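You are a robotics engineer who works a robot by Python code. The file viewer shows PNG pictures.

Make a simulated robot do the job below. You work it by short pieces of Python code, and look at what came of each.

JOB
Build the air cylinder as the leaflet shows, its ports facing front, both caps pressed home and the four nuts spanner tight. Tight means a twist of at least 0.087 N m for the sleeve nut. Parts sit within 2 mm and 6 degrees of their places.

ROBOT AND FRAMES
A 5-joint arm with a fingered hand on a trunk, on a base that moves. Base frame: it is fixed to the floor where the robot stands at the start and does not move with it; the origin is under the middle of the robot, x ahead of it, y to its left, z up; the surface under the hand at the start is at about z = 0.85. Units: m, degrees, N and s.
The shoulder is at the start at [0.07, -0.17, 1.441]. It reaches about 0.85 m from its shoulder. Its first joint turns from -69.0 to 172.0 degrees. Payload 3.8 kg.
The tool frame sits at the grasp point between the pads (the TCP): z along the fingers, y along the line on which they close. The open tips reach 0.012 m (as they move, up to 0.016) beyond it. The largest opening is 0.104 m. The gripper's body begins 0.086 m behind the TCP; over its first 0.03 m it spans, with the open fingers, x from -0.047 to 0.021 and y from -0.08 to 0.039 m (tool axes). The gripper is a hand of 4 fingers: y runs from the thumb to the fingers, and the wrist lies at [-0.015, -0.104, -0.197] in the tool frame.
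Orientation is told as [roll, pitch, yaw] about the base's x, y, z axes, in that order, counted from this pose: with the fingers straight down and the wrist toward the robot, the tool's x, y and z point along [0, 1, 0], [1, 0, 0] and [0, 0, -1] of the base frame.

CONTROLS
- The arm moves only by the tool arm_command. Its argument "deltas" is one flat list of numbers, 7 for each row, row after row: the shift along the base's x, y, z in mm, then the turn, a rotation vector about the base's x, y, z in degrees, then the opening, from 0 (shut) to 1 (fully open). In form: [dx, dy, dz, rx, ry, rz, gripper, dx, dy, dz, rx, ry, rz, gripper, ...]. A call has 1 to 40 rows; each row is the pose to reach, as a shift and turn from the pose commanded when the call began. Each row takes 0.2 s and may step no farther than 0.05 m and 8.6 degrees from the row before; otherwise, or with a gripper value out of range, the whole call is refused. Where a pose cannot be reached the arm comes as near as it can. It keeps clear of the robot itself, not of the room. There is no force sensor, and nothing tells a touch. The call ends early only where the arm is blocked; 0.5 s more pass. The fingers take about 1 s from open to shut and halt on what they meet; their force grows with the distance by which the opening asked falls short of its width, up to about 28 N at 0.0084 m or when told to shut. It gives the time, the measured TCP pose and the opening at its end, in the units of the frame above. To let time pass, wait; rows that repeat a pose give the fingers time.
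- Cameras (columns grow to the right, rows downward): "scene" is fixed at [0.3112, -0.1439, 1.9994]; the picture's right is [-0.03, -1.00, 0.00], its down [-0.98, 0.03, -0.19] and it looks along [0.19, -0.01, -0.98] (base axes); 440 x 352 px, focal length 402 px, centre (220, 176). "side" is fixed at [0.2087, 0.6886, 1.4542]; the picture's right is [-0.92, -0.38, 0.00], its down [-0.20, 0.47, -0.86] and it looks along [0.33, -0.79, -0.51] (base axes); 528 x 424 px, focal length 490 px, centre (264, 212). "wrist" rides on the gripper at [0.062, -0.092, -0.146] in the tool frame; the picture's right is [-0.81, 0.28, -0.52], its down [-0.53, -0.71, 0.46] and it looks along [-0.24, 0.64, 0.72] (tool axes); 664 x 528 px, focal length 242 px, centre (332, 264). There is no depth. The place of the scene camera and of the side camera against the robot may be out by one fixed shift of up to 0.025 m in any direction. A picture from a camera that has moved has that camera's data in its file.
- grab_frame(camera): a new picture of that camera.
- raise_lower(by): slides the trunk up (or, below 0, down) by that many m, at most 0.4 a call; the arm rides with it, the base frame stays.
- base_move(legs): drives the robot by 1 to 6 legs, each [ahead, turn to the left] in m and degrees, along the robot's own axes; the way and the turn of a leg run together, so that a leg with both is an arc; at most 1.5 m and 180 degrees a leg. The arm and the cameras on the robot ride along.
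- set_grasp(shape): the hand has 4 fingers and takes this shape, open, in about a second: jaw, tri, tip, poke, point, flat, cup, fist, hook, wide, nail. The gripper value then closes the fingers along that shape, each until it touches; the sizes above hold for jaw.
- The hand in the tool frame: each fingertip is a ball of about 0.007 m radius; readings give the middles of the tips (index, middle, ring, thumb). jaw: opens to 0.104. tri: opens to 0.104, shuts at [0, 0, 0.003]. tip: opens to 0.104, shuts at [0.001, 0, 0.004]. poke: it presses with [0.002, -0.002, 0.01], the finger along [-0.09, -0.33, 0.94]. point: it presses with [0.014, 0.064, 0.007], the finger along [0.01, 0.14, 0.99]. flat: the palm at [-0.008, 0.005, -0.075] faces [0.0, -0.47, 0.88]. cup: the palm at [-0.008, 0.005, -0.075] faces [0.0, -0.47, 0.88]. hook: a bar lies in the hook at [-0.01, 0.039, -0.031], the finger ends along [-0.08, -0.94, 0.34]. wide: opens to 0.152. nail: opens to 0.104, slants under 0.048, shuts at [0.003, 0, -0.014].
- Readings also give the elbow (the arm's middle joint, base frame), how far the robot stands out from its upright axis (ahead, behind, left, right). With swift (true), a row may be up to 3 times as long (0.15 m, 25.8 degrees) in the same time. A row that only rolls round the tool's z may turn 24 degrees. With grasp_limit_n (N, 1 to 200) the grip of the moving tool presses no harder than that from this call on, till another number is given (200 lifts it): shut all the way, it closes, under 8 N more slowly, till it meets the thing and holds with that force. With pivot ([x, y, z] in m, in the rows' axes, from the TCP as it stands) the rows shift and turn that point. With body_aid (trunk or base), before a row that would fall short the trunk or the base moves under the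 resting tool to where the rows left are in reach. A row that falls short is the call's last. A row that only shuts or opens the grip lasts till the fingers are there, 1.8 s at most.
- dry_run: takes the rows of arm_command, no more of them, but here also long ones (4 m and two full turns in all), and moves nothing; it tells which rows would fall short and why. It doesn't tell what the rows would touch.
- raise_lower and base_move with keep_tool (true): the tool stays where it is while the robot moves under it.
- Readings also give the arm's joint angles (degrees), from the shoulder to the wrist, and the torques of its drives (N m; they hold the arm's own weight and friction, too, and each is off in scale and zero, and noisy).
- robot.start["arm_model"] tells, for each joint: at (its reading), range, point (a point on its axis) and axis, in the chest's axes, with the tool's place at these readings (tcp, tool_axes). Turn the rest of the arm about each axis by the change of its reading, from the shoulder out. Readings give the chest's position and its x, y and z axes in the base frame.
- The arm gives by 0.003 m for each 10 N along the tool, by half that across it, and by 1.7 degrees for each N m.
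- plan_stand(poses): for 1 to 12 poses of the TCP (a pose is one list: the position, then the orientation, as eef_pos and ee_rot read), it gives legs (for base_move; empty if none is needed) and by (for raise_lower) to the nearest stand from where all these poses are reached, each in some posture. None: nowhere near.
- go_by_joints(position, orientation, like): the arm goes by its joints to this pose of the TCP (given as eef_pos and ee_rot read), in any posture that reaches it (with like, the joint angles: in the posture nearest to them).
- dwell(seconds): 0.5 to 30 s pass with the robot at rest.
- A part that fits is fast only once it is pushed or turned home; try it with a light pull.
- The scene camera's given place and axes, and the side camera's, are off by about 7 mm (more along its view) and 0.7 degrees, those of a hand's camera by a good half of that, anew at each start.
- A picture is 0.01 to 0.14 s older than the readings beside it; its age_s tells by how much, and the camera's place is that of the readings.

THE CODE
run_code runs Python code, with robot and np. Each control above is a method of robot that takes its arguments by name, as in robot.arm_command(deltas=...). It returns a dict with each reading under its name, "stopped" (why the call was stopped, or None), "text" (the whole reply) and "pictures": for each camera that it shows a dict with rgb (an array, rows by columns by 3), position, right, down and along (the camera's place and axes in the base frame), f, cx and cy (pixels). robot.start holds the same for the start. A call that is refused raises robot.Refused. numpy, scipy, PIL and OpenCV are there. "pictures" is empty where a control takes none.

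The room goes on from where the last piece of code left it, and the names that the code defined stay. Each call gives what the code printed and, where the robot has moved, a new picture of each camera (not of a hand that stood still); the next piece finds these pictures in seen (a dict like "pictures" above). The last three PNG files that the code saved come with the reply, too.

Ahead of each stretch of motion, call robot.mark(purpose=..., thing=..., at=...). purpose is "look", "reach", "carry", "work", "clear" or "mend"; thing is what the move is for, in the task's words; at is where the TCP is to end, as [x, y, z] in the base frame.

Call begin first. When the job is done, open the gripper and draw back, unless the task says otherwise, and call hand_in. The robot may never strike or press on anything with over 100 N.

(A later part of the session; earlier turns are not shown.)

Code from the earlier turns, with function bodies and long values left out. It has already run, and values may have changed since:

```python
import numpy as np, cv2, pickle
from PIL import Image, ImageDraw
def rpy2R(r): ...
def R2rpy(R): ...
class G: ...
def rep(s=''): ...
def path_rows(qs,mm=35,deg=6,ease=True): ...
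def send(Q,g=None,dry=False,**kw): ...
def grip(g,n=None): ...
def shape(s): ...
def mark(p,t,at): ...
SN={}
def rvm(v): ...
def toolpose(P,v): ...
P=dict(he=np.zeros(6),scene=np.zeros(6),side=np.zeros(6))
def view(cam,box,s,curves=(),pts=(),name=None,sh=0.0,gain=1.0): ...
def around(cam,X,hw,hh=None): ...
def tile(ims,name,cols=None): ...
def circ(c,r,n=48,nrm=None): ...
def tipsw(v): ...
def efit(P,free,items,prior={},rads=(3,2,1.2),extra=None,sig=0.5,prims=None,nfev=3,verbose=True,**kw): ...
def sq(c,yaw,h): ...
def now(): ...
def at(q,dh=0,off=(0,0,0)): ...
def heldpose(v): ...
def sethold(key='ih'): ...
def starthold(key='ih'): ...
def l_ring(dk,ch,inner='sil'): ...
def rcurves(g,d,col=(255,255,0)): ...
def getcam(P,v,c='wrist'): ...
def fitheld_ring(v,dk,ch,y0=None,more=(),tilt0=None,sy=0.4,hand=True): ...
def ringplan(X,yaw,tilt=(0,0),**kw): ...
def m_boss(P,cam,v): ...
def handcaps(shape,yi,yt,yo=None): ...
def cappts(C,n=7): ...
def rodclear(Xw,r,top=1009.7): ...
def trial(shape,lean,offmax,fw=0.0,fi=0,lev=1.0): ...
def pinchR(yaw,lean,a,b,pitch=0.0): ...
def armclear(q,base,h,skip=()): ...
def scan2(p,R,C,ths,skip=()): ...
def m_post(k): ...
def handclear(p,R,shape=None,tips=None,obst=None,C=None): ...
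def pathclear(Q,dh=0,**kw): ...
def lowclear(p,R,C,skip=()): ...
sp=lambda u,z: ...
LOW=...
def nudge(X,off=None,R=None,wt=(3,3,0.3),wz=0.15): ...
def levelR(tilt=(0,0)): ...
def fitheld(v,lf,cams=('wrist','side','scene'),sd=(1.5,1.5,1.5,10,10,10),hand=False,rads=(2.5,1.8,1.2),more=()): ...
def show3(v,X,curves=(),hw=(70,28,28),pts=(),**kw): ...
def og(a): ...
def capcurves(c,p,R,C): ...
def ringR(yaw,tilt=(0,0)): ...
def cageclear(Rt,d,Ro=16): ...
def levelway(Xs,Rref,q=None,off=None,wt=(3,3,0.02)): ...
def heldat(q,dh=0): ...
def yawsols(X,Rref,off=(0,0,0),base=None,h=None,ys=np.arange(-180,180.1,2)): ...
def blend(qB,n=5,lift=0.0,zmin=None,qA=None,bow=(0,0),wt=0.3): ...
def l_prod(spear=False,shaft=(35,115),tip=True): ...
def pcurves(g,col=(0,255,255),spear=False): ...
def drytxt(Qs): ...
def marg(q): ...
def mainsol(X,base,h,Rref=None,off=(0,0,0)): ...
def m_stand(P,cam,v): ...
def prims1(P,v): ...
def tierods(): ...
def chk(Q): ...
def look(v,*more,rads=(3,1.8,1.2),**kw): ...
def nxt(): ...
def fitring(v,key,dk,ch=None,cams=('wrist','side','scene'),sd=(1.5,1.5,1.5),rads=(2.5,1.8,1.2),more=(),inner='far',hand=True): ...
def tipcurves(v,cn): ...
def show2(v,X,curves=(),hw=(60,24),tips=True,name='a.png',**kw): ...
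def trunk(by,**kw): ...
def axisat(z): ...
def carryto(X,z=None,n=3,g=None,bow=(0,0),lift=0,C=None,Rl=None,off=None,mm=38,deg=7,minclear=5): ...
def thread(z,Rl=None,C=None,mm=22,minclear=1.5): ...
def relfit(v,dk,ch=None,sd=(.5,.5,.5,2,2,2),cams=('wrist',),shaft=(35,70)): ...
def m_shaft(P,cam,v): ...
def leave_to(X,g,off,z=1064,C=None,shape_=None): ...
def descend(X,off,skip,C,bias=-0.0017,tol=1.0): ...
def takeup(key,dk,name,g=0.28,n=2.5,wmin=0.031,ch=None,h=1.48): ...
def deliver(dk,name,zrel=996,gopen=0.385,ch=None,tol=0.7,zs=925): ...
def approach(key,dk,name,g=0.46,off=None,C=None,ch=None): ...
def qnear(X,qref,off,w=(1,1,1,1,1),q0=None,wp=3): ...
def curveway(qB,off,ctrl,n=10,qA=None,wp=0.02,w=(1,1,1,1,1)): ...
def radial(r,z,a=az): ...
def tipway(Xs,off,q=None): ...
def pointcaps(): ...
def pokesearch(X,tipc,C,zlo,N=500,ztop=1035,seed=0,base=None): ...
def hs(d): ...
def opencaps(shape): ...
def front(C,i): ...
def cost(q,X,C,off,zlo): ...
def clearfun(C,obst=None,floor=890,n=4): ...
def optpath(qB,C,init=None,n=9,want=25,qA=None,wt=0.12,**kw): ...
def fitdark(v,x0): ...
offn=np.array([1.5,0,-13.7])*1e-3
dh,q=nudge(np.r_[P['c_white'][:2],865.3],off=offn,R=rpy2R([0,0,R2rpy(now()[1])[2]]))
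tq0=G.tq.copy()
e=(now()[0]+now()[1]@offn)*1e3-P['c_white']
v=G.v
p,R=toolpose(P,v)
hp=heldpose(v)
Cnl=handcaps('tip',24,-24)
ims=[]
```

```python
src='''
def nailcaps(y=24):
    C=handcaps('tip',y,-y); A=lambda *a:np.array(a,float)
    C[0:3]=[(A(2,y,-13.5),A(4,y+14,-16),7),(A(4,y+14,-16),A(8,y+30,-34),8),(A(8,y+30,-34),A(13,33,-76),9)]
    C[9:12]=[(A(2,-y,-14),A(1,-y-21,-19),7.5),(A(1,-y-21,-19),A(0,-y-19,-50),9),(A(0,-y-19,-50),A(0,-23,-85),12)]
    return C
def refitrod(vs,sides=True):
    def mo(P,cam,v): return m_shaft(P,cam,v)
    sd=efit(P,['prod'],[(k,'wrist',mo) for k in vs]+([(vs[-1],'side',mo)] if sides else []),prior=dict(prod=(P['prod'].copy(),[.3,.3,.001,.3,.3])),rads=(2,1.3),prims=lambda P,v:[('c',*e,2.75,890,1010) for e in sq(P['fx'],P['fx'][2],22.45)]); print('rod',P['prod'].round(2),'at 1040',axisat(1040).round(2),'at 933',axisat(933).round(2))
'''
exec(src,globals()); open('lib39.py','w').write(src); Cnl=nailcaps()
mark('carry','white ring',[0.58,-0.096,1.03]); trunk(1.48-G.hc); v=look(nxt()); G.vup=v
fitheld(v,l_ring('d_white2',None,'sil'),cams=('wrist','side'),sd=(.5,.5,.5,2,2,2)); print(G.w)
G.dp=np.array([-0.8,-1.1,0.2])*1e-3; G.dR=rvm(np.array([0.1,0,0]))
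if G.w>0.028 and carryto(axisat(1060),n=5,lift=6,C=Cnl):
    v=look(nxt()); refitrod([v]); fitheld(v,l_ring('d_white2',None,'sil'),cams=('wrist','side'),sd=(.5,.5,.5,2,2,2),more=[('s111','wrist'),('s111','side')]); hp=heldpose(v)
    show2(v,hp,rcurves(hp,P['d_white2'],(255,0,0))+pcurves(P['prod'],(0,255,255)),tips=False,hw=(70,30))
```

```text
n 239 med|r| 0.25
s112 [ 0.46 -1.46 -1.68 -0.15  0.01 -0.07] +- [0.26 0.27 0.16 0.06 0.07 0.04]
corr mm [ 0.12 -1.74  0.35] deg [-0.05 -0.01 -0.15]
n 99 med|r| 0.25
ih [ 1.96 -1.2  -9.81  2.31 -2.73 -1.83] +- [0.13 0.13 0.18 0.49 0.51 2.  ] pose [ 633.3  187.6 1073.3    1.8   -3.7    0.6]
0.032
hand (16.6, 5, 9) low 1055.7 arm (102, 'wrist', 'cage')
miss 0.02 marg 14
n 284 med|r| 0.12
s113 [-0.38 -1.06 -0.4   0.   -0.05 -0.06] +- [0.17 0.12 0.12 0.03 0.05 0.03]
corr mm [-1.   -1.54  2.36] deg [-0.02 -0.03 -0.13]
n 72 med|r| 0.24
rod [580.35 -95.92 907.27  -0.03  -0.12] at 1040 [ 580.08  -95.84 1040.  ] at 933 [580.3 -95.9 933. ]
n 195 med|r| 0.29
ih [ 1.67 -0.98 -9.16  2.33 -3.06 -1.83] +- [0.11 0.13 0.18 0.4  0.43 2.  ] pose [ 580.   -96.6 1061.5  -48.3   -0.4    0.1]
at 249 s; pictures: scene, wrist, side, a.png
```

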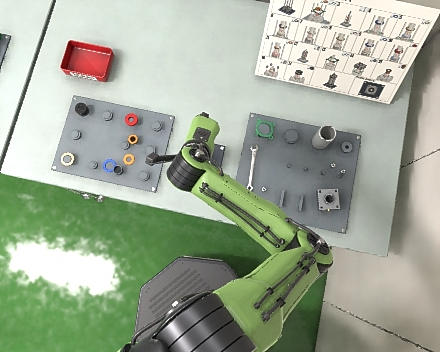

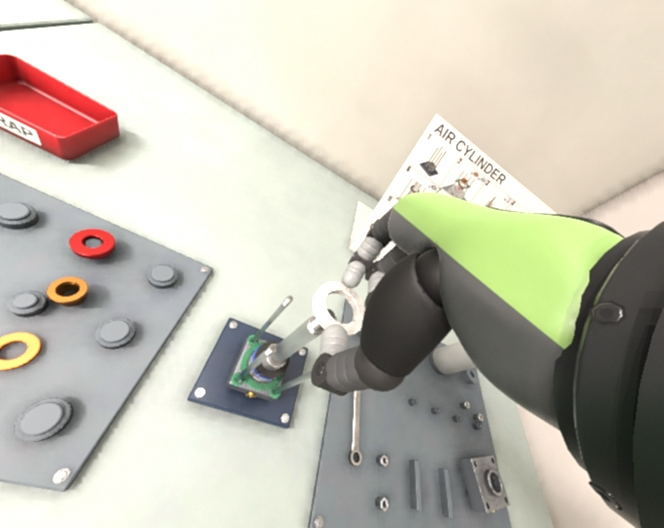

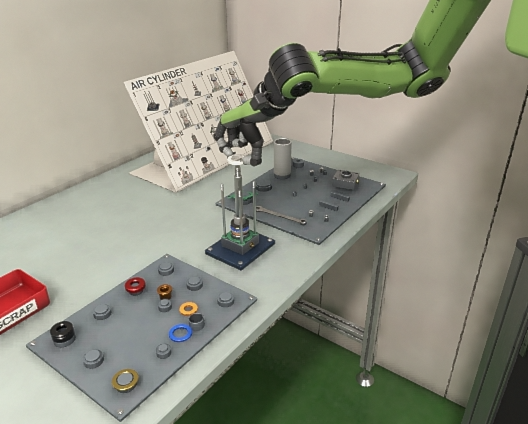

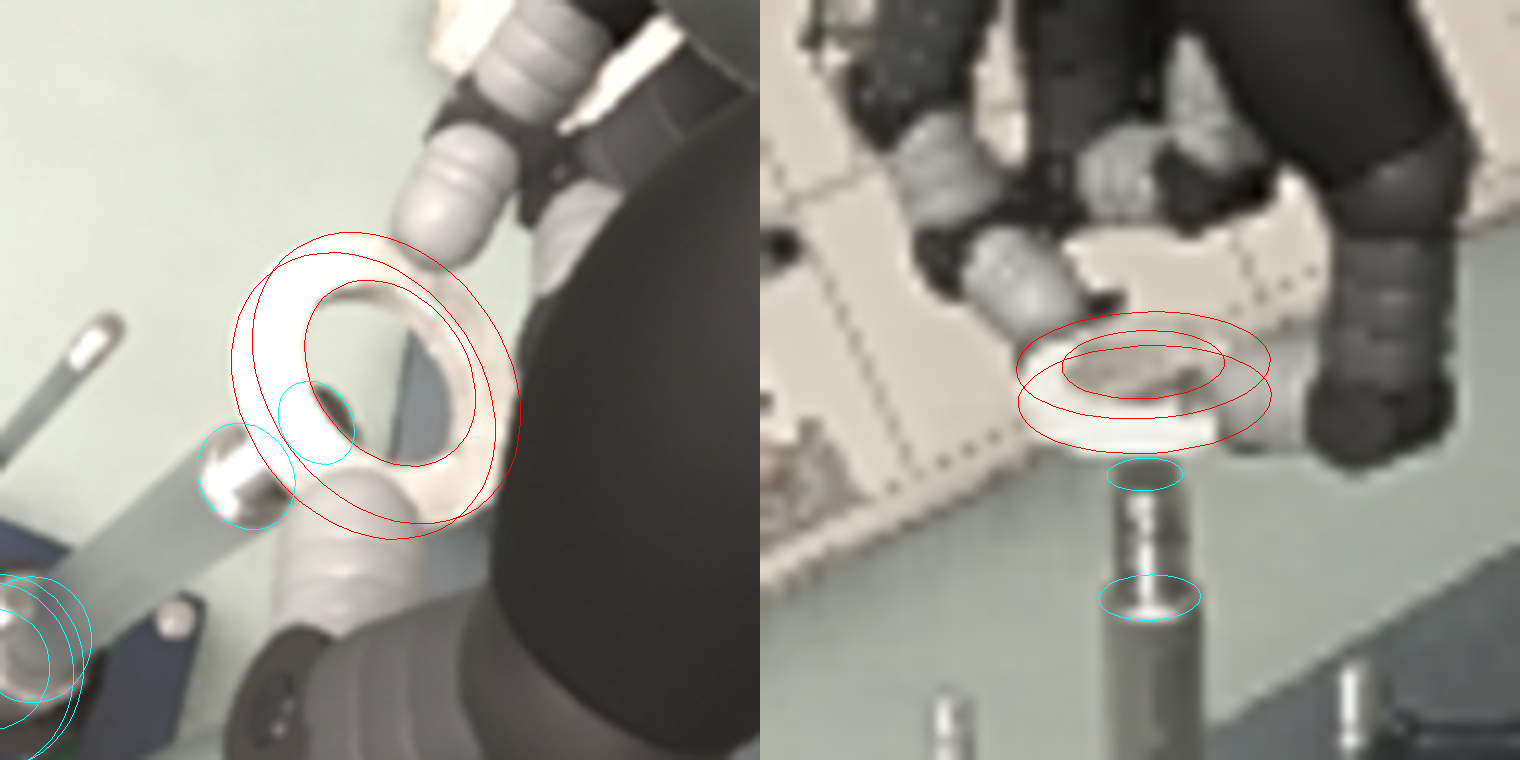

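```python
P['ih'][:3]=[1.78,-1.07,-9.5]; sethold()
AX=np.array([580.2,-95.9])
W=levelway([np.r_[AX,1050],np.r_[AX,1039]],levelR()); Q=path_rows(W,mm=12); pathclear(Q,C=Cnl); mark('carry','white ring',at(Q[-1])); send(Q)
v=look(nxt(),m_shaft); hp=heldpose(v); print(hp.round(2),hp[:2]-AX)
if np.linalg.norm(hp[:2]-AX)>0.3:
    send(levelway([np.r_[AX,1039]],levelR())); v=look(nxt(),m_shaft); hp=heldpose(v); print(hp.round(2),hp[:2]-AX)
show2(v,hp,rcurves(hp,P['d_white2'],(255,0,0))+pcurves(P['prod'],(0,255,255)),tips=False,hw=(50,22),gain=0.6)
```

```text
hand (1.0, 5, 4) low 1035.0 arm (80, 'wrist', 'cage')
n 309 med|r| 0.19
s114 [ 0.38 -0.18 -0.21  0.03  0.04 -0.03] +- [0.15 0.11 0.11 0.03 0.05 0.03]
corr mm [-0.18 -1.48  1.69] deg [ 0.06  0.08 -0.3 ]
[ 581.04  -95.86 1038.33  -44.4     0.08    0.12] [0.8392 0.0362]
n 316 med|r| 0.20
s115 [ 0.23 -0.64 -0.83 -0.    0.04 -0.01] +- [0.15 0.11 0.11 0.03 0.05 0.03]
corr mm [-0.74 -1.42  2.11] deg [ 0.09  0.07 -0.19]
[ 579.66  -95.85 1039.42  -43.89    0.03   -0.02] [-0.5356  0.052 ]
at 251 s; pictures: scene, wrist, side, a.png
```

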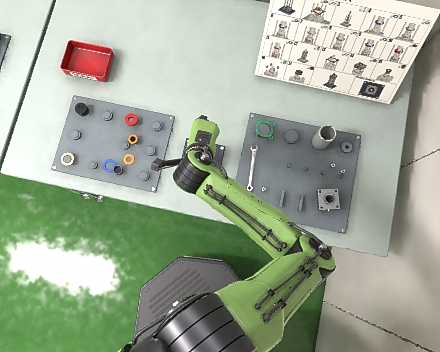

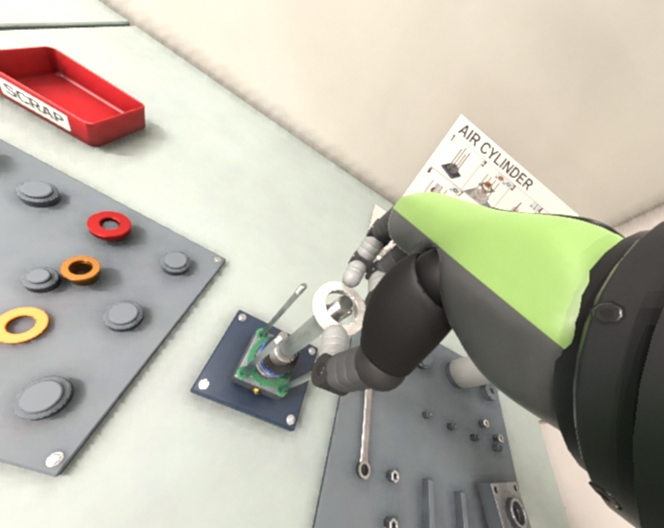

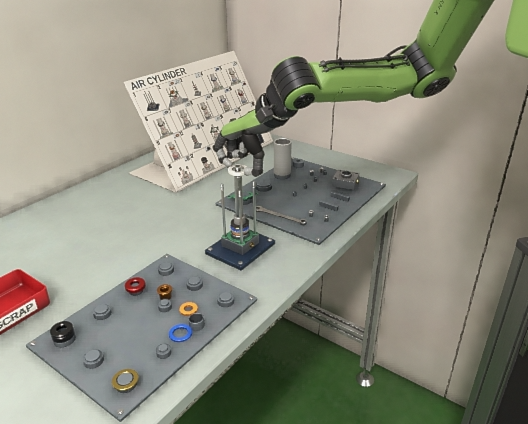

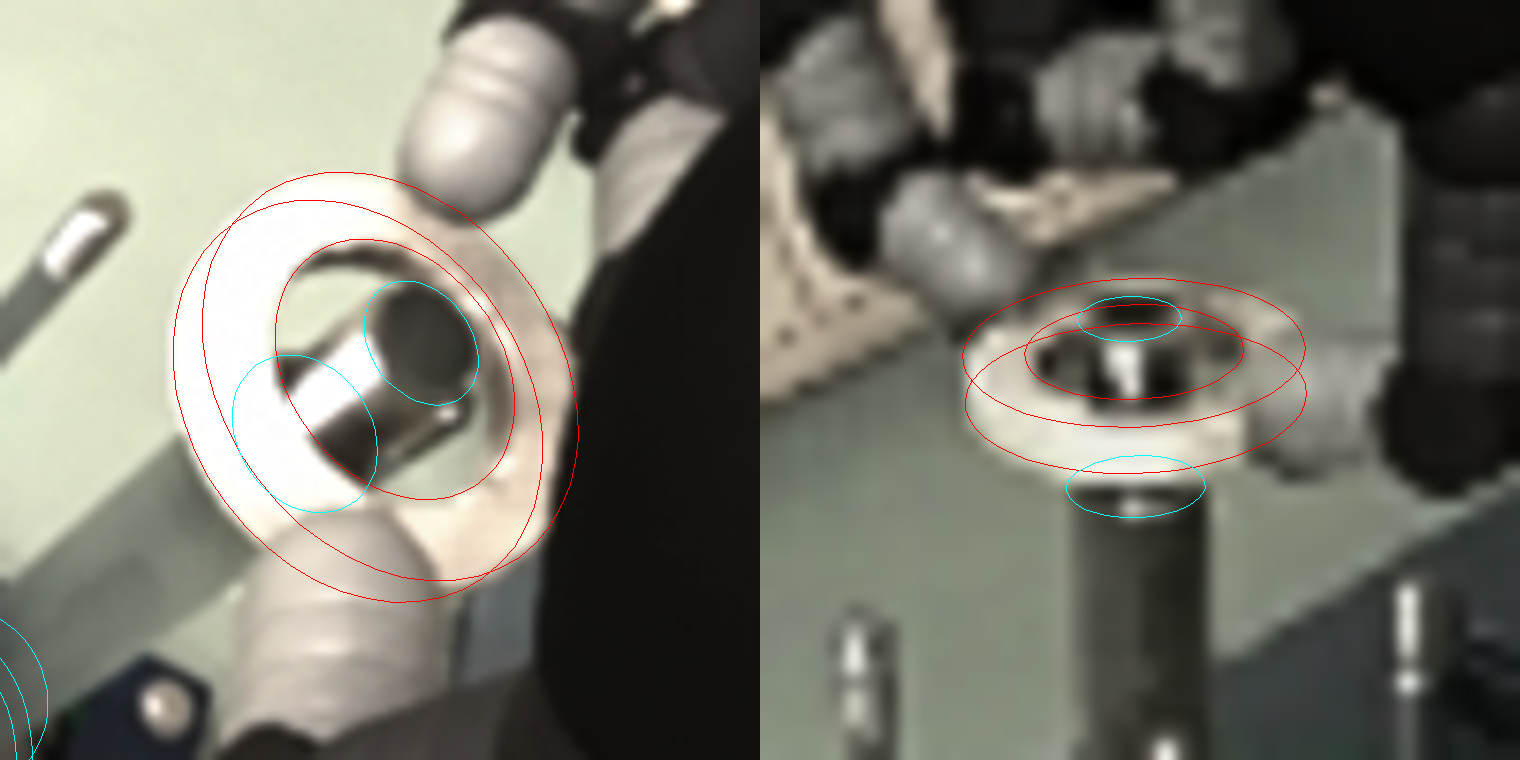

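```python
ih0=P['ih'].copy()
for vv in ('s111','s112','s113','s114','s115'):
    P['ih']=ih0.copy(); print(vv,SN[vv]['tips'][[0,3]].ravel()*1e3); fitheld(vv,l_ring('d_white2',None,'sil'),cams=('wrist','side'),sd=(1,1,1,3,3,3),rads=(1.8,1.2))
P['ih']=ih0.copy(); sethold()
ims=[]
for vv in ('s111','s112','s113','s115'):
    c=getcam(P,vv); ims.append(view(c,(305,272,375,342),6.4,gain=0.5,curves=rcurves(heldpose(vv),P['d_white2'],(255,0,0))))
for vv in ('s111','s112','s113','s115'):
    c=getcam(P,vv,'side'); ims.append(view(c,around(c,heldpose(vv)[:3]*1e-3,17),13.2,gain=0.8,curves=rcurves(heldpose(vv),P['d_white2'],(255,0,0))))
tile(ims,'a.png',4)
```

```text
s111 [  2.2  23.4 -12.6   2.9 -24.4 -14.6]
n 99 med|r| 0.16
ih [ 1.68 -1.03 -9.57  1.82 -2.22 -2.09] +- [0.15 0.16 0.25 0.55 0.56 2.98] pose [632.6 187.  884.6   2.1  -2.8   0.4]
s112 [  2.2  23.4 -12.6   2.9 -24.4 -14.6]
n 97 med|r| 0.27
ih [ 2.01 -1.23 -9.86  2.49 -2.8  -1.98] +- [0.14 0.14 0.19 0.51 0.52 3.  ] pose [ 633.2  187.6 1073.3    1.9   -3.8    0.7]
s113 [  2.2  23.4 -12.6   2.9 -24.4 -14.6]
n 97 med|r| 0.27
ih [ 1.61 -0.85 -8.55  3.2  -3.7  -1.84] +- [0.15 0.2  0.26 0.55 0.6  3.  ] pose [ 580.1  -96.7 1060.9  -48.3   -0.8    1.1]
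s114 [  2.4  23.4 -13.8   2.9 -24.4 -14.6]
n 86 med|r| 0.25
ih [ 1.72 -1.04 -8.66  1.62 -2.74 -1.85] +- [0.16 0.21 0.28 0.6  0.69 3.  ] pose [ 581.1  -95.9 1037.5  -44.4    0.2   -0.7]
s115 [  2.4  23.4 -13.8   2.9 -24.4 -14.6]
n 84 med|r| 0.25
ih [ 1.83 -1.27 -9.09  2.13 -3.87 -1.85] +- [0.16 0.21 0.27 0.62 0.68 3.  ] pose [ 579.5  -95.7 1039.   -43.9   -0.8   -0. ]
at 251 s; pictures: a.png
```

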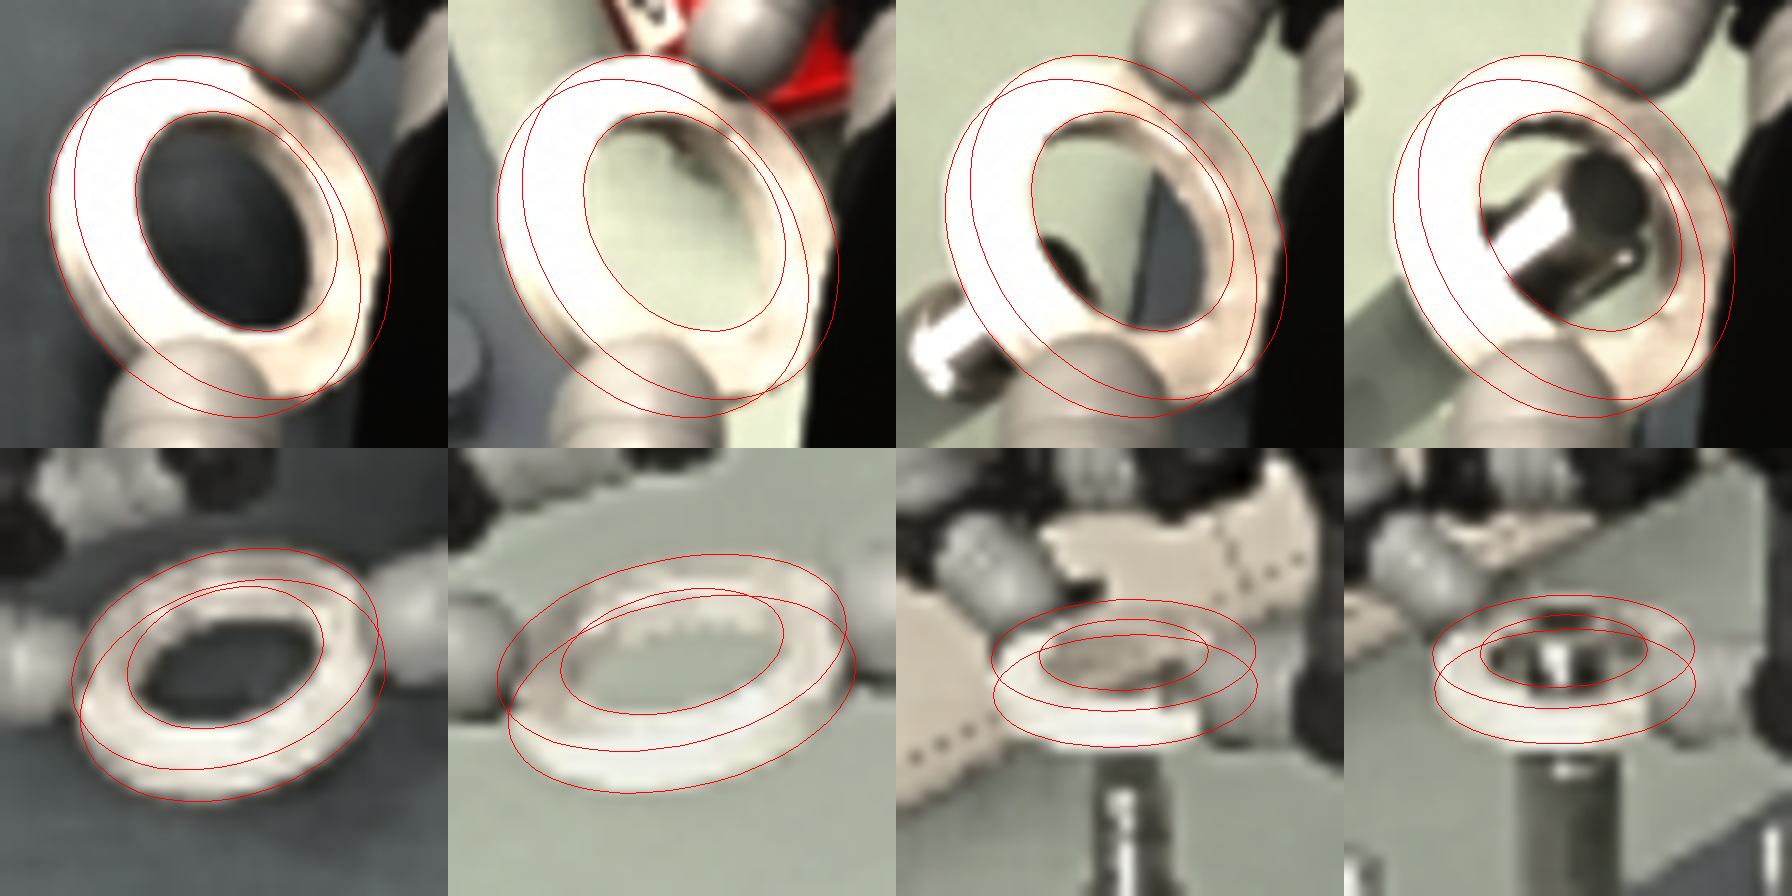

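```python
import inspect, glob, time
import re
ALLSRC={}
for f in sorted(glob.glob('lib*.py'),key=lambda s:int(s[3:-3]) if s[3:-3] else -1):
    src=open(f).read()
    import ast
    try: tree=ast.parse(src)
    except Exception as e: print(f,e); continue
    L=src.split('\n')
    for n in tree.body:
        if isinstance(n,(ast.FunctionDef,ast.ClassDef)): ALLSRC[n.name]=(f,'\n'.join(L[n.lineno-1:n.end_lineno]))
def S(*names):
    for n in names:
        if n in ALLSRC: print(ALLSRC[n][1])
        else: print('# no src',n, n in globals())
S('arm','send','path_rows','grip','trunk','drive','turnto','shape','mark','rep','now','at','nudge','chk','marg')
```

```text
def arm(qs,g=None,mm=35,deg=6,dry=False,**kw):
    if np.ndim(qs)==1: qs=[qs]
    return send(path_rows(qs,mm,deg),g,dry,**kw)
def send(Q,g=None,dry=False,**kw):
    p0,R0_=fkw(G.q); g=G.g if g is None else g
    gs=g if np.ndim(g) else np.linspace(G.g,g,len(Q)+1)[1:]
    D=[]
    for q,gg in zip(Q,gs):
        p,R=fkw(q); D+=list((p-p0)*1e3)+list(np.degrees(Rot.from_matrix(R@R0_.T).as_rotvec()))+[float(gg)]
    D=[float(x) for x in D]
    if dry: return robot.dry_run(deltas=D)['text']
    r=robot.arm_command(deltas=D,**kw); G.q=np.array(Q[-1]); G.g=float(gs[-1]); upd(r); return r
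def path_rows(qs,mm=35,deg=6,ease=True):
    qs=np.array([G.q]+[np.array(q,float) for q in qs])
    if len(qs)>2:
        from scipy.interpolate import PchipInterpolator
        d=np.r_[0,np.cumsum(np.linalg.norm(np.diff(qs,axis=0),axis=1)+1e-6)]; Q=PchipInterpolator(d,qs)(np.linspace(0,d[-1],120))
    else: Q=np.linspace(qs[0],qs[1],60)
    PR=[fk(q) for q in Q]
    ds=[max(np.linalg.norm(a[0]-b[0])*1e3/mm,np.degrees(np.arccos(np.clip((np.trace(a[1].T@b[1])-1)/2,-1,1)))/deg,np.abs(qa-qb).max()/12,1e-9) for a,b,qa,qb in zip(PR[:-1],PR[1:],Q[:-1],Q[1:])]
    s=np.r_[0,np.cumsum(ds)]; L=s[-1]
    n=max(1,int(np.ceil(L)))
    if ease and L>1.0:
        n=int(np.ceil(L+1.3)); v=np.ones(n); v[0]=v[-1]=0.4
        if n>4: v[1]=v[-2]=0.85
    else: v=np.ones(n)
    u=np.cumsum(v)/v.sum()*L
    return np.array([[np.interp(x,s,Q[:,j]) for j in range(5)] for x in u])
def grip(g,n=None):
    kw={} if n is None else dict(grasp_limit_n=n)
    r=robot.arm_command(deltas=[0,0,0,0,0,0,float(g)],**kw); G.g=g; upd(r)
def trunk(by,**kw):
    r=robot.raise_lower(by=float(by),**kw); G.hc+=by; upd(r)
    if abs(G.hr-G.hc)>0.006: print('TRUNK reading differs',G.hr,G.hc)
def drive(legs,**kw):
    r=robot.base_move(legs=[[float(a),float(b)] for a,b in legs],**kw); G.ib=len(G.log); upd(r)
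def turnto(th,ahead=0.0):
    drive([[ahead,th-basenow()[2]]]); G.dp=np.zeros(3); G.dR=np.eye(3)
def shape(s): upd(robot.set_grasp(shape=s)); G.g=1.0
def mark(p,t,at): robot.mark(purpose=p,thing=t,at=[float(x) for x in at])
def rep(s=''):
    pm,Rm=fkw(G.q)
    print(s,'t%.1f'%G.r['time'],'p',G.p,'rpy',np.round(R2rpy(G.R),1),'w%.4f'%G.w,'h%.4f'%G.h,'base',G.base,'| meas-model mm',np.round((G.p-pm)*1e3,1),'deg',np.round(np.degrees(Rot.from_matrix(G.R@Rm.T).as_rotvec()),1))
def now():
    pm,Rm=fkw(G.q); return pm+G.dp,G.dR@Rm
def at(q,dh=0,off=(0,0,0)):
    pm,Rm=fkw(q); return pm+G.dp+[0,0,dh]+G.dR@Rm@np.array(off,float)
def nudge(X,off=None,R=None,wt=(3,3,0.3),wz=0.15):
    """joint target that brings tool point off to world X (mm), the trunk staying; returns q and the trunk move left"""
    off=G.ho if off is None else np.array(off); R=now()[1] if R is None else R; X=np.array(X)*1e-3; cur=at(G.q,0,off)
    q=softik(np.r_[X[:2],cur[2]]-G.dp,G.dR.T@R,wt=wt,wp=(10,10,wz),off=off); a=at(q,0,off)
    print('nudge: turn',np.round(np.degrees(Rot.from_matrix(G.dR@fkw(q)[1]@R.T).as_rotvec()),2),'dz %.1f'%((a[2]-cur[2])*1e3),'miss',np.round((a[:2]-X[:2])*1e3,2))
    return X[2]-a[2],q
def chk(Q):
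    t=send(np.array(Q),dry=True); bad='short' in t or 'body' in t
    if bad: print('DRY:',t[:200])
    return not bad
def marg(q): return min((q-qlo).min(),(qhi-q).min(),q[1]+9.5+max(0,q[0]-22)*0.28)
at 251 s; pictures: none, as the robot has not moved
```

```python
S('approach','takeup','deliver','descend','carryto','thread','leave_to','levelway','mainsol','heldat','axisat')
```

```text
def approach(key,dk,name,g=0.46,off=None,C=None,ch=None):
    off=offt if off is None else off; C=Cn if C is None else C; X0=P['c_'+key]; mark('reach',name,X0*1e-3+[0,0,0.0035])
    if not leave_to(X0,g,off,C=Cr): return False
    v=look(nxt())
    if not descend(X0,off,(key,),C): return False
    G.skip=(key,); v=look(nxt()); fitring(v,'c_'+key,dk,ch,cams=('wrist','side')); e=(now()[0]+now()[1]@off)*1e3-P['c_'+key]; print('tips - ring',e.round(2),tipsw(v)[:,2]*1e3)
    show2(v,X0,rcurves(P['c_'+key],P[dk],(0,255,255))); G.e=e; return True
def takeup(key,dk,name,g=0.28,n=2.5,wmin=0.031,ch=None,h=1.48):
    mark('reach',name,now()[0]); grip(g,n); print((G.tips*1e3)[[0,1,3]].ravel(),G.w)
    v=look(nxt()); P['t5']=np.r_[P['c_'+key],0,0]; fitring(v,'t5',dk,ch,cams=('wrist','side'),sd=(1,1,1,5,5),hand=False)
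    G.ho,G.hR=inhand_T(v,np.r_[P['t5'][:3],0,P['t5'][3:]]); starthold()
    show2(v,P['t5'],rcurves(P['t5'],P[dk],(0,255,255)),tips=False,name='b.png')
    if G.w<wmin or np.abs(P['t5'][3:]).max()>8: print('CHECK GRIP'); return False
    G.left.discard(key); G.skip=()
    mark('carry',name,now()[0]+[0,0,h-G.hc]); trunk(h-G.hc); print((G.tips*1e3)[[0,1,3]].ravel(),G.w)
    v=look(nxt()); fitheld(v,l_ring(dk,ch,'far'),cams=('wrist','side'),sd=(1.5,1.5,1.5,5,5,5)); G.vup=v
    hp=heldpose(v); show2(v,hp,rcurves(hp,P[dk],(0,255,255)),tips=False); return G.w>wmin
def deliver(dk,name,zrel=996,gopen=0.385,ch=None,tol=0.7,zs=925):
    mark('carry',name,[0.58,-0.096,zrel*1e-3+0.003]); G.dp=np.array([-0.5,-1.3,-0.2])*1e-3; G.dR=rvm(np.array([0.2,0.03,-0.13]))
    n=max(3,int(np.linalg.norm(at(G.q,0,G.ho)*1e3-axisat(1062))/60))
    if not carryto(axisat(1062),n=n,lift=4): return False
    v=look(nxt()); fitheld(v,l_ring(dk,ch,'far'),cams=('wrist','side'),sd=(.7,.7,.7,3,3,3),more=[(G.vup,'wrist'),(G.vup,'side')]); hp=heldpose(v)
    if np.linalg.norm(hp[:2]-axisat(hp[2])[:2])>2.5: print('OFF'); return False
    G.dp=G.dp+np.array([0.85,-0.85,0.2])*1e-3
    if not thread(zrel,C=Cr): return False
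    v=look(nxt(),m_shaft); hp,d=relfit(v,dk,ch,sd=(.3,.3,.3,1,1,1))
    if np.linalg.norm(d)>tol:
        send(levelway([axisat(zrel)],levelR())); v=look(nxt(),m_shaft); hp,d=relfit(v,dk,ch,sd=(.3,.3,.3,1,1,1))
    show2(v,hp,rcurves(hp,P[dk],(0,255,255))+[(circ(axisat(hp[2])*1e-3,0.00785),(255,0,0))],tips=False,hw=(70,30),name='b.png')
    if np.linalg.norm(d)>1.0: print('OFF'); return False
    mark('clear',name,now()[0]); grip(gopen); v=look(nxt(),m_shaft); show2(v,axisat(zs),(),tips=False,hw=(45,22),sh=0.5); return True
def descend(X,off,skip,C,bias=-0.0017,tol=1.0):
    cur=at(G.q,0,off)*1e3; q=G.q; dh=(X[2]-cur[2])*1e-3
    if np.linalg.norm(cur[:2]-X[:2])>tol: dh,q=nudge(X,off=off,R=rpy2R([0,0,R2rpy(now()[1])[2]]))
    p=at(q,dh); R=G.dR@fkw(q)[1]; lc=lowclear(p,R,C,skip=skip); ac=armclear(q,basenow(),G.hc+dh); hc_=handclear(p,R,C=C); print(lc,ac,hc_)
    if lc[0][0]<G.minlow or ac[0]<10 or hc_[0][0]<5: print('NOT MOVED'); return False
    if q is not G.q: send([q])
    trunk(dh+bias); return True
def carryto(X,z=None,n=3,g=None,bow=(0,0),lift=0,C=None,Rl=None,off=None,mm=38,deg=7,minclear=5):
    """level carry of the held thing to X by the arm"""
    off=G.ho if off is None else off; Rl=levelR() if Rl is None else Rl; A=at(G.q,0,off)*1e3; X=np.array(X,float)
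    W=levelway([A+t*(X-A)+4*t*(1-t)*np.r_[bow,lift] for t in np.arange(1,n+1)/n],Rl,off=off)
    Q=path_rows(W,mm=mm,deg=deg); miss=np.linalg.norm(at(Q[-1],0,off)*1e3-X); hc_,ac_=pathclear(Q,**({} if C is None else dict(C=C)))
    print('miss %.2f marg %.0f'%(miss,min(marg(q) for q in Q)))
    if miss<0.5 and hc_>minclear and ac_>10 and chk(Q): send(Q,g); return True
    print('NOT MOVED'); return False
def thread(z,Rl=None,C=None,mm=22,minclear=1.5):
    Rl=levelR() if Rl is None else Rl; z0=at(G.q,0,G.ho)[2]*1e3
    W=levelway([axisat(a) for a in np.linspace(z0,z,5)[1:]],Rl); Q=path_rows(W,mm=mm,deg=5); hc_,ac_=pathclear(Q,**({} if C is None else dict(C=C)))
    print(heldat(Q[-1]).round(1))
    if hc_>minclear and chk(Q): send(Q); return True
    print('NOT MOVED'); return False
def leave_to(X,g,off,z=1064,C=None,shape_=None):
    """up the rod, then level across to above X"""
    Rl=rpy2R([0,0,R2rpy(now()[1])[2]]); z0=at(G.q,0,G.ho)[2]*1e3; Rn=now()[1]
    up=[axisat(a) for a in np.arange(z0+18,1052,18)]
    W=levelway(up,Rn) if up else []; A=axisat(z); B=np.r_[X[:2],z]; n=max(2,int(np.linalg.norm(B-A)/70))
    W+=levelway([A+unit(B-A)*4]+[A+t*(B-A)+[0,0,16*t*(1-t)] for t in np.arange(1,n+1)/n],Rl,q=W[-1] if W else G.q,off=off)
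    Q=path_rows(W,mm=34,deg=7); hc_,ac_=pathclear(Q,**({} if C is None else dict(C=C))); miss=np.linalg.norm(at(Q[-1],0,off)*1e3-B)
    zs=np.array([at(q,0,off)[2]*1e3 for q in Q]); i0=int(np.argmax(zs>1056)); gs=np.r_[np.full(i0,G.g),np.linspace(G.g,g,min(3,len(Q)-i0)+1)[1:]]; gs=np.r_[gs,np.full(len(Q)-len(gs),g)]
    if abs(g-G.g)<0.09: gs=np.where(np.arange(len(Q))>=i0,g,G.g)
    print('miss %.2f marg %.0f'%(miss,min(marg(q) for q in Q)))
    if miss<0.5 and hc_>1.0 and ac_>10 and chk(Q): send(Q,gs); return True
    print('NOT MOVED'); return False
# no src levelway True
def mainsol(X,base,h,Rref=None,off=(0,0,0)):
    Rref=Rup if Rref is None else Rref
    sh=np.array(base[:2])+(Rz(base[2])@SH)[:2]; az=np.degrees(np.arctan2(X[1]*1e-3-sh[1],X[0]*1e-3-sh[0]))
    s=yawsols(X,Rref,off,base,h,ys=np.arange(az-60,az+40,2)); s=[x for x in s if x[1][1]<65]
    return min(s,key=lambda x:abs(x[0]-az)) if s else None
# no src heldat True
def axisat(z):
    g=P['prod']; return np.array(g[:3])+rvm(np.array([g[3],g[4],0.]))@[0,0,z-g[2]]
at 251 s; pictures: none, as the robot has not moved
```

```python
S('look','nxt','fitring','fitheld','relfit','fitdark','l_ring','inhand_T','starthold','sethold','heldpose','show2','show3','rcurves','view','around','tile')
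```

```text
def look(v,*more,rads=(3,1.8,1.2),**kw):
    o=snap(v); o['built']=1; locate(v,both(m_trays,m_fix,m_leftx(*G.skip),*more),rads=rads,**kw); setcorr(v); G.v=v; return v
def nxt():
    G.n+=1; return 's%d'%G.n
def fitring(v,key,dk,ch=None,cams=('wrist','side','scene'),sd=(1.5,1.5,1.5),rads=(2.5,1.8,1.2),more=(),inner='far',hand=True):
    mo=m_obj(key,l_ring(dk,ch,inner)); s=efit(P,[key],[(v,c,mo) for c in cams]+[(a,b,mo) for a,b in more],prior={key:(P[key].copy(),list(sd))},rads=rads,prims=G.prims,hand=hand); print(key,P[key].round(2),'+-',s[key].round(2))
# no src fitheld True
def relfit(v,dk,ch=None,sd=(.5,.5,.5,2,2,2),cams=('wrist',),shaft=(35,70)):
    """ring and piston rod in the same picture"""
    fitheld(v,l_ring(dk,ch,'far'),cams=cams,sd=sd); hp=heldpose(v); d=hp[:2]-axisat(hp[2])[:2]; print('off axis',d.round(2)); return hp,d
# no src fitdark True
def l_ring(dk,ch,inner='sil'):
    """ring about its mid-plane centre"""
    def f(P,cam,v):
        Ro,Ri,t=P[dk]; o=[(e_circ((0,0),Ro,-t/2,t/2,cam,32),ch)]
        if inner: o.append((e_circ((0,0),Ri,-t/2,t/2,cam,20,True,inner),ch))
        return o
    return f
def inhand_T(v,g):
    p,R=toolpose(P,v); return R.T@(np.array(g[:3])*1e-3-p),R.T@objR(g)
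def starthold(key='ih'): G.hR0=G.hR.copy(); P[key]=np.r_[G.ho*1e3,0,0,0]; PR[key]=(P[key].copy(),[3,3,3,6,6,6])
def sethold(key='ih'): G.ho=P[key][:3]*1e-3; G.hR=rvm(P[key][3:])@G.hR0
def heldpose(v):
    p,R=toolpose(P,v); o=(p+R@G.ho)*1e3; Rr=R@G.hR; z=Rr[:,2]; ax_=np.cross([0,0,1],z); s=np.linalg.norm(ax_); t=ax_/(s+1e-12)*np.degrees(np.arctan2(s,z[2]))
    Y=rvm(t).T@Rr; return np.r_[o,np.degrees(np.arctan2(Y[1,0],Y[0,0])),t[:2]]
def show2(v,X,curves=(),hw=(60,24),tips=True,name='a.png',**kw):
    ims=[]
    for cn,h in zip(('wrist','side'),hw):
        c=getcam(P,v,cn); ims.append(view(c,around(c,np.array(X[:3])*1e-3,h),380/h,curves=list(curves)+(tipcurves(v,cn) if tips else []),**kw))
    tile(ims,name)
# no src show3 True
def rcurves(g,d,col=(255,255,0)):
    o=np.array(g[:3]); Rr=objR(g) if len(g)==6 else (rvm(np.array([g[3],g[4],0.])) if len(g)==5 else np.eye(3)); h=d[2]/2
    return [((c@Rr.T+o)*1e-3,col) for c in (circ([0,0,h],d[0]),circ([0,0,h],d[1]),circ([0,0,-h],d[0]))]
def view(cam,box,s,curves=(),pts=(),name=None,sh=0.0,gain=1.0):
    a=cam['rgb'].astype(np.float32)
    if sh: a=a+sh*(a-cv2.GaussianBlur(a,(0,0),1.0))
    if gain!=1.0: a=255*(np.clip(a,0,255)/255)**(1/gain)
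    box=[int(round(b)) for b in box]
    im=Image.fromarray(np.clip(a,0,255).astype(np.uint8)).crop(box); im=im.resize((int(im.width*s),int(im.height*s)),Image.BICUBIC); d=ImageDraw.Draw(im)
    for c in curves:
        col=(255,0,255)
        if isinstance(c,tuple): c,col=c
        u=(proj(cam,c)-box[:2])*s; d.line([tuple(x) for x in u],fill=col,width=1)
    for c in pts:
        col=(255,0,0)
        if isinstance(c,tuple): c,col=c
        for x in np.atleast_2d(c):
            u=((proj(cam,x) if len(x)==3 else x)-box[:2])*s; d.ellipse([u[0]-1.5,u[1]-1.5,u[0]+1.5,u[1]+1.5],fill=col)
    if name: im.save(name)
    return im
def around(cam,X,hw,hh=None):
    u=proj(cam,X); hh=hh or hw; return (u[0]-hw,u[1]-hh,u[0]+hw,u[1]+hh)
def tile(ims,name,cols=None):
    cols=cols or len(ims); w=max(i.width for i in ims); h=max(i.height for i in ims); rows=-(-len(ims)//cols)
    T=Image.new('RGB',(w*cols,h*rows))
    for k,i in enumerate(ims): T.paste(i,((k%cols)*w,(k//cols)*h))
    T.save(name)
at 251 s; pictures: none, as the robot has not moved
```

```python
v=look(nxt(),m_shaft); rep()
hp,d=relfit(v,'d_white2',None,sd=(.3,.3,.3,1,1,1)); print(hp.round(2),axisat(hp[2]).round(2),P['d_white2'],G.tips*1e3,G.g)
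show2(v,hp,rcurves(hp,P['d_white2'],(0,255,255))+[(circ(axisat(1046.3)*1e-3,0.0058),(255,0,0))],tips=False,hw=(70,30),name='b.png')
show2(v,hp,(),tips=False,hw=(70,30),name='a.png',sh=0.5)
Image.fromarray(getcam(P,v,'side')['rgb']).resize((1056,848),Image.BICUBIC).save('c.png')
S('levelR','softik','fitheld','snap')
```

```text
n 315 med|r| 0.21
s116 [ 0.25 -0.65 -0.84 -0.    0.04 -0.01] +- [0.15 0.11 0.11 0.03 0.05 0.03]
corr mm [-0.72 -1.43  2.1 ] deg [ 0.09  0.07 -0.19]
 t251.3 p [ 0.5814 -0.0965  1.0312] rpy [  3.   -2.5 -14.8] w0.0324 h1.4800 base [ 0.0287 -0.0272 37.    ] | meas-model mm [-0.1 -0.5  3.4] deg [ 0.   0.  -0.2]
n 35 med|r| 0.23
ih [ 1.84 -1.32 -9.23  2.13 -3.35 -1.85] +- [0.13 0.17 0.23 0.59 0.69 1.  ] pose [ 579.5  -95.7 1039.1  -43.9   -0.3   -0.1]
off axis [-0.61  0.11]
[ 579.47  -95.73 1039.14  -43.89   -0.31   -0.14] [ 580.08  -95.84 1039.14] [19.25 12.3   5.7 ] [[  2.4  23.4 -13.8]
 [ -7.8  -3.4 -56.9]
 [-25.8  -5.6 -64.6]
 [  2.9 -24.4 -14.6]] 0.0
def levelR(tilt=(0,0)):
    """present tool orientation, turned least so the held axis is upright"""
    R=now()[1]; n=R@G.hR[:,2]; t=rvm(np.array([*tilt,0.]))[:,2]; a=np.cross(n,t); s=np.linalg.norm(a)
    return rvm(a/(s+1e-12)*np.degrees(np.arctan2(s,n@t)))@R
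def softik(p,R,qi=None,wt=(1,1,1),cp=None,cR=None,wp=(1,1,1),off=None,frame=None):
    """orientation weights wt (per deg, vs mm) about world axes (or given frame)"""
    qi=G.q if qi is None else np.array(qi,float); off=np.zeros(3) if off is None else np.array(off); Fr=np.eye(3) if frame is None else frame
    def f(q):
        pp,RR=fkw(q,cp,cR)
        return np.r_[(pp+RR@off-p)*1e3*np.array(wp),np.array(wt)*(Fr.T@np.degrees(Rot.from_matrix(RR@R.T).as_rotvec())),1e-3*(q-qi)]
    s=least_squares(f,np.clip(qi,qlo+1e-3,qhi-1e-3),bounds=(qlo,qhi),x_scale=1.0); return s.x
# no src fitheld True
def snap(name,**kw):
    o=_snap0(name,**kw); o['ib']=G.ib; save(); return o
at 251 s; pictures: b.png, a.png, c.png
```

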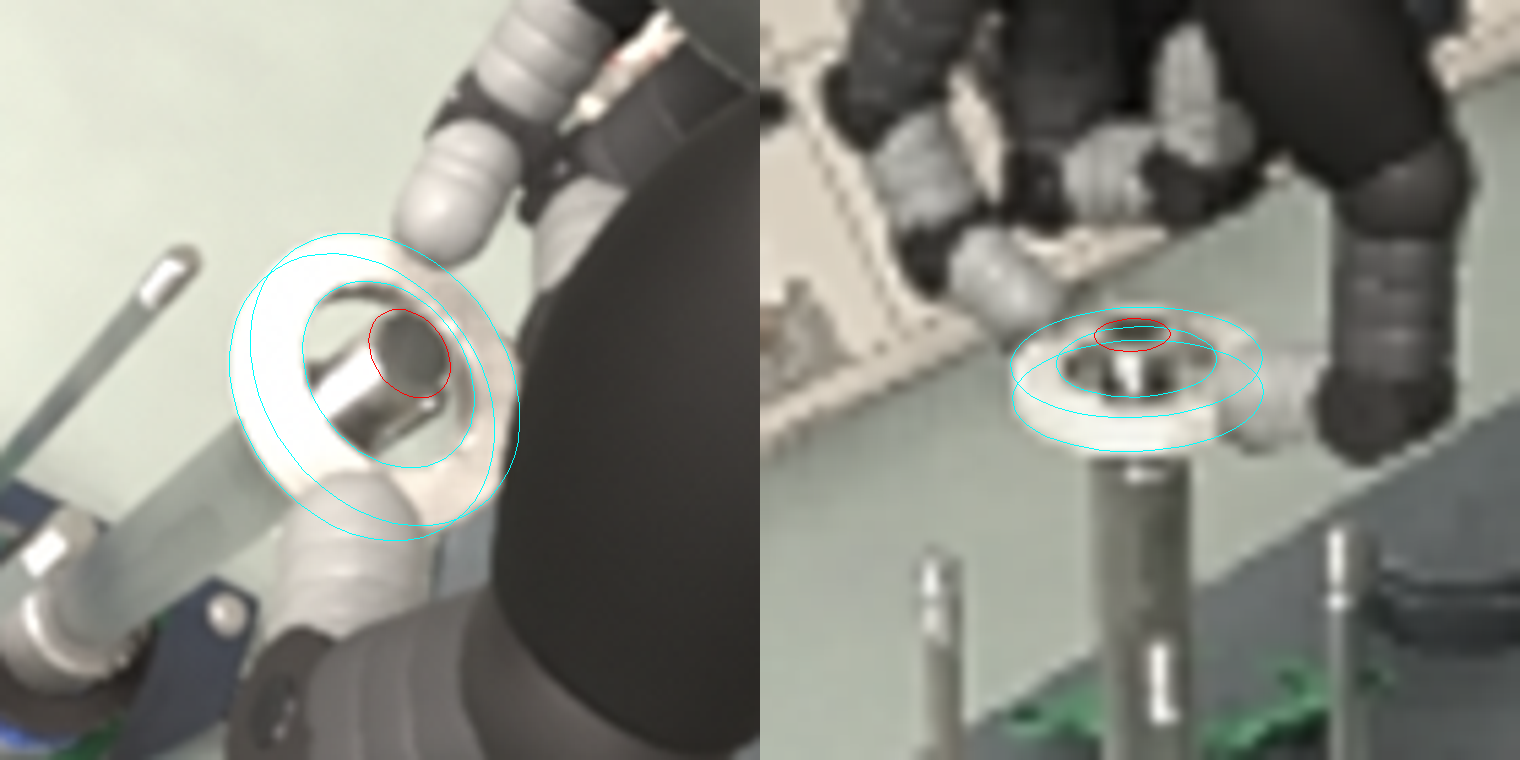

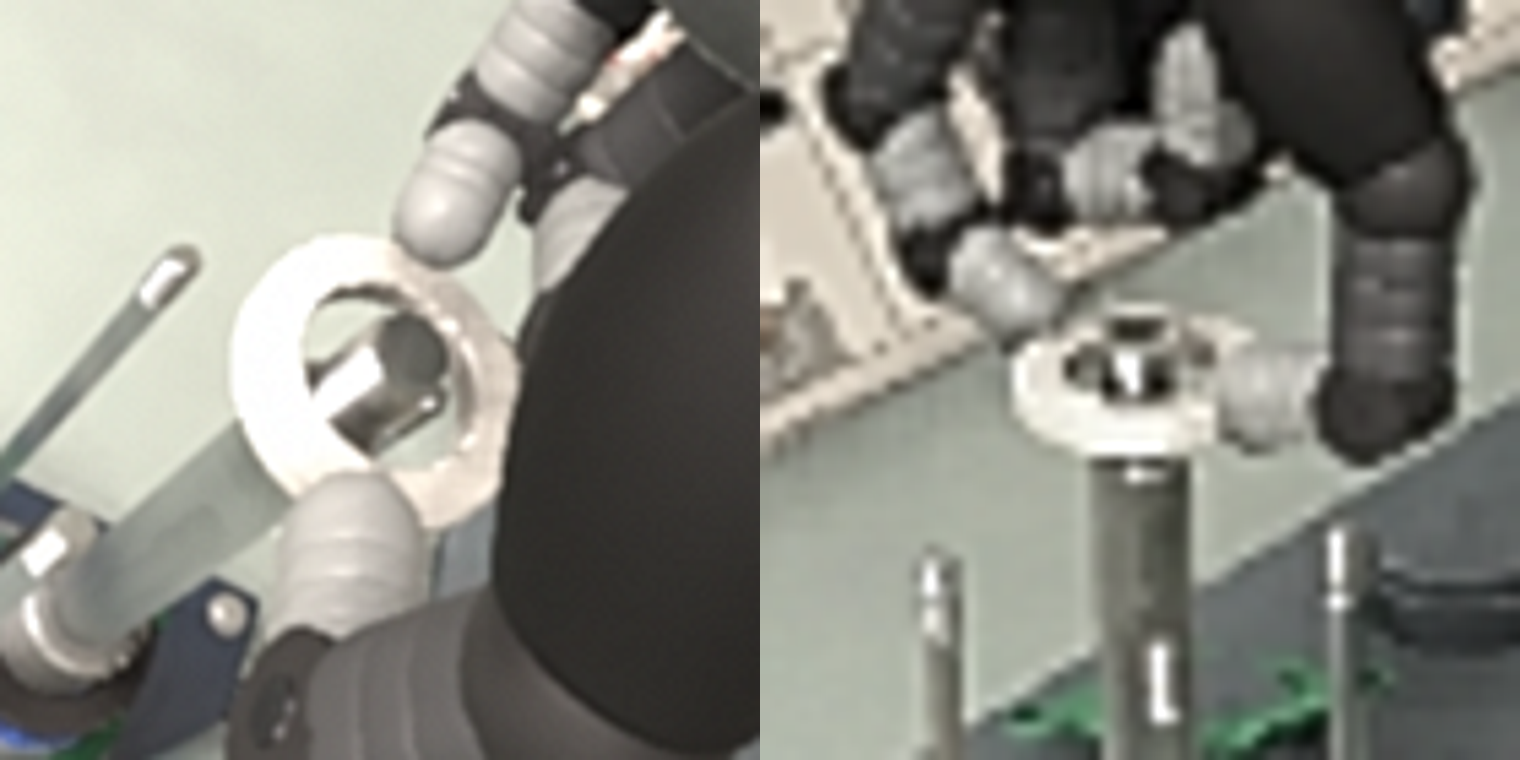

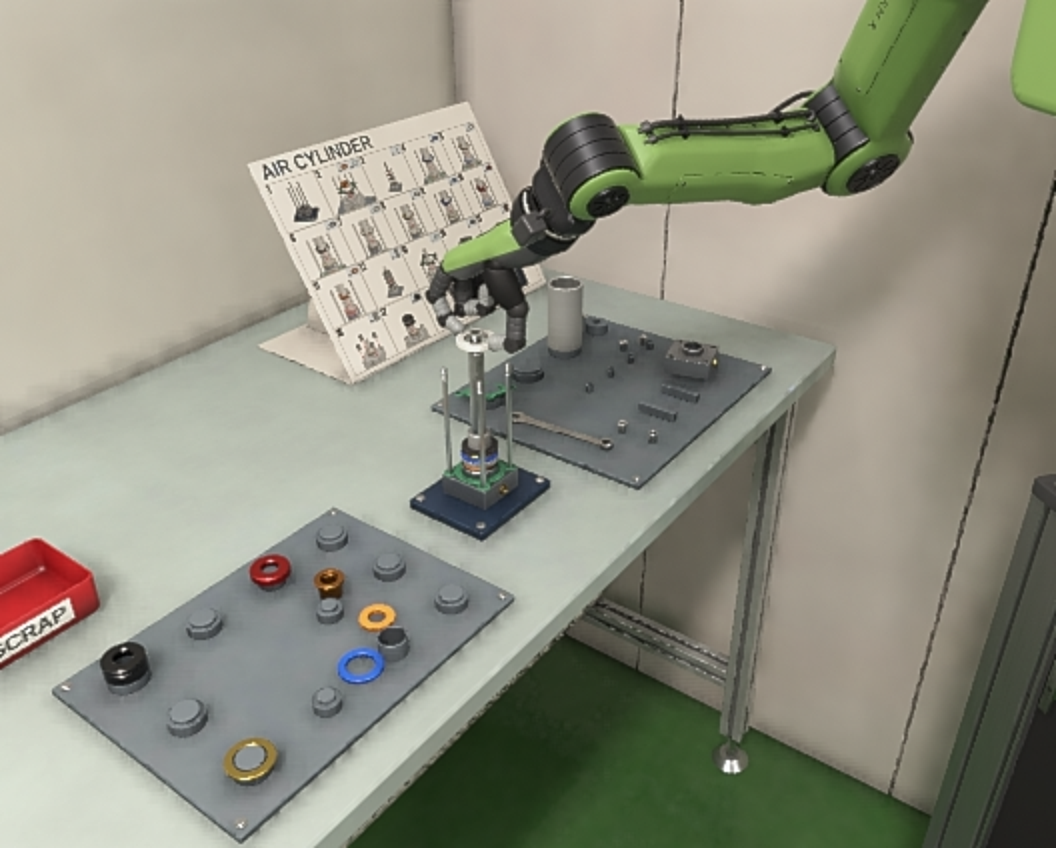

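```python
cur=at(G.q,0,G.ho)*1e3; print(cur)
dh,q=nudge(cur+[0.6,-0.1,0],R=now()[1]); print(dh,q-G.q)
mark('carry','white ring',now()[0]+[0.0006,0,0])
send([q],grasp_limit_n=2)
v=look(nxt(),m_shaft); rep()
hp,d=relfit(v,'d_white2',None,sd=(.15,.15,.2,.7,.7,.7)); print(hp.round(2),G.tips*1e3)
show2(v,hp,rcurves(hp,P['d_white2'],(0,255,255))+[(circ(axisat(1046.3)*1e-3,0.0058),(255,0,0))],tips=False,hw=(70,30),name='b.png')
```

```text
[ 579.4652  -95.7259 1039.1387]
nudge: turn [-0.  -0.  -0.1] dz -0.1 miss [ 0.02 -0.01]
7.216403115783976e-05 [ 0.1017 -0.0093 -0.1177 -0.0203  0.0209]
n 319 med|r| 0.18
s117 [ 0.19 -0.61 -0.91 -0.    0.03 -0.02] +- [0.15 0.11 0.11 0.03 0.05 0.03]
corr mm [-1.28 -1.52  1.91] deg [ 0.08  0.05 -0.09]
 t252.0 p [ 0.5815 -0.0967  1.031 ] rpy [  3.   -2.5 -14.8] w0.0332 h1.4800 base [ 0.0288 -0.0272 37.    ] | meas-model mm [-0.6 -0.5  3.3] deg [ 0.   0.  -0.1]
n 36 med|r| 0.19
ih [ 1.87 -1.34 -9.18  2.15 -3.27 -1.85] +- [0.09 0.11 0.15 0.49 0.54 0.7 ] pose [ 579.5  -95.9 1038.8  -43.9   -0.2   -0.2]
off axis [-0.57 -0.07]
[ 579.51  -95.91 1038.82  -43.9    -0.24   -0.15] [[  2.4  23.4 -13.8]
 [ -8.2  -4.3 -55.2]
 [-25.2  -5.9 -62. ]
 [  1.1 -24.9 -14.3]]
at 252 s; pictures: scene, wrist, side, b.png
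```

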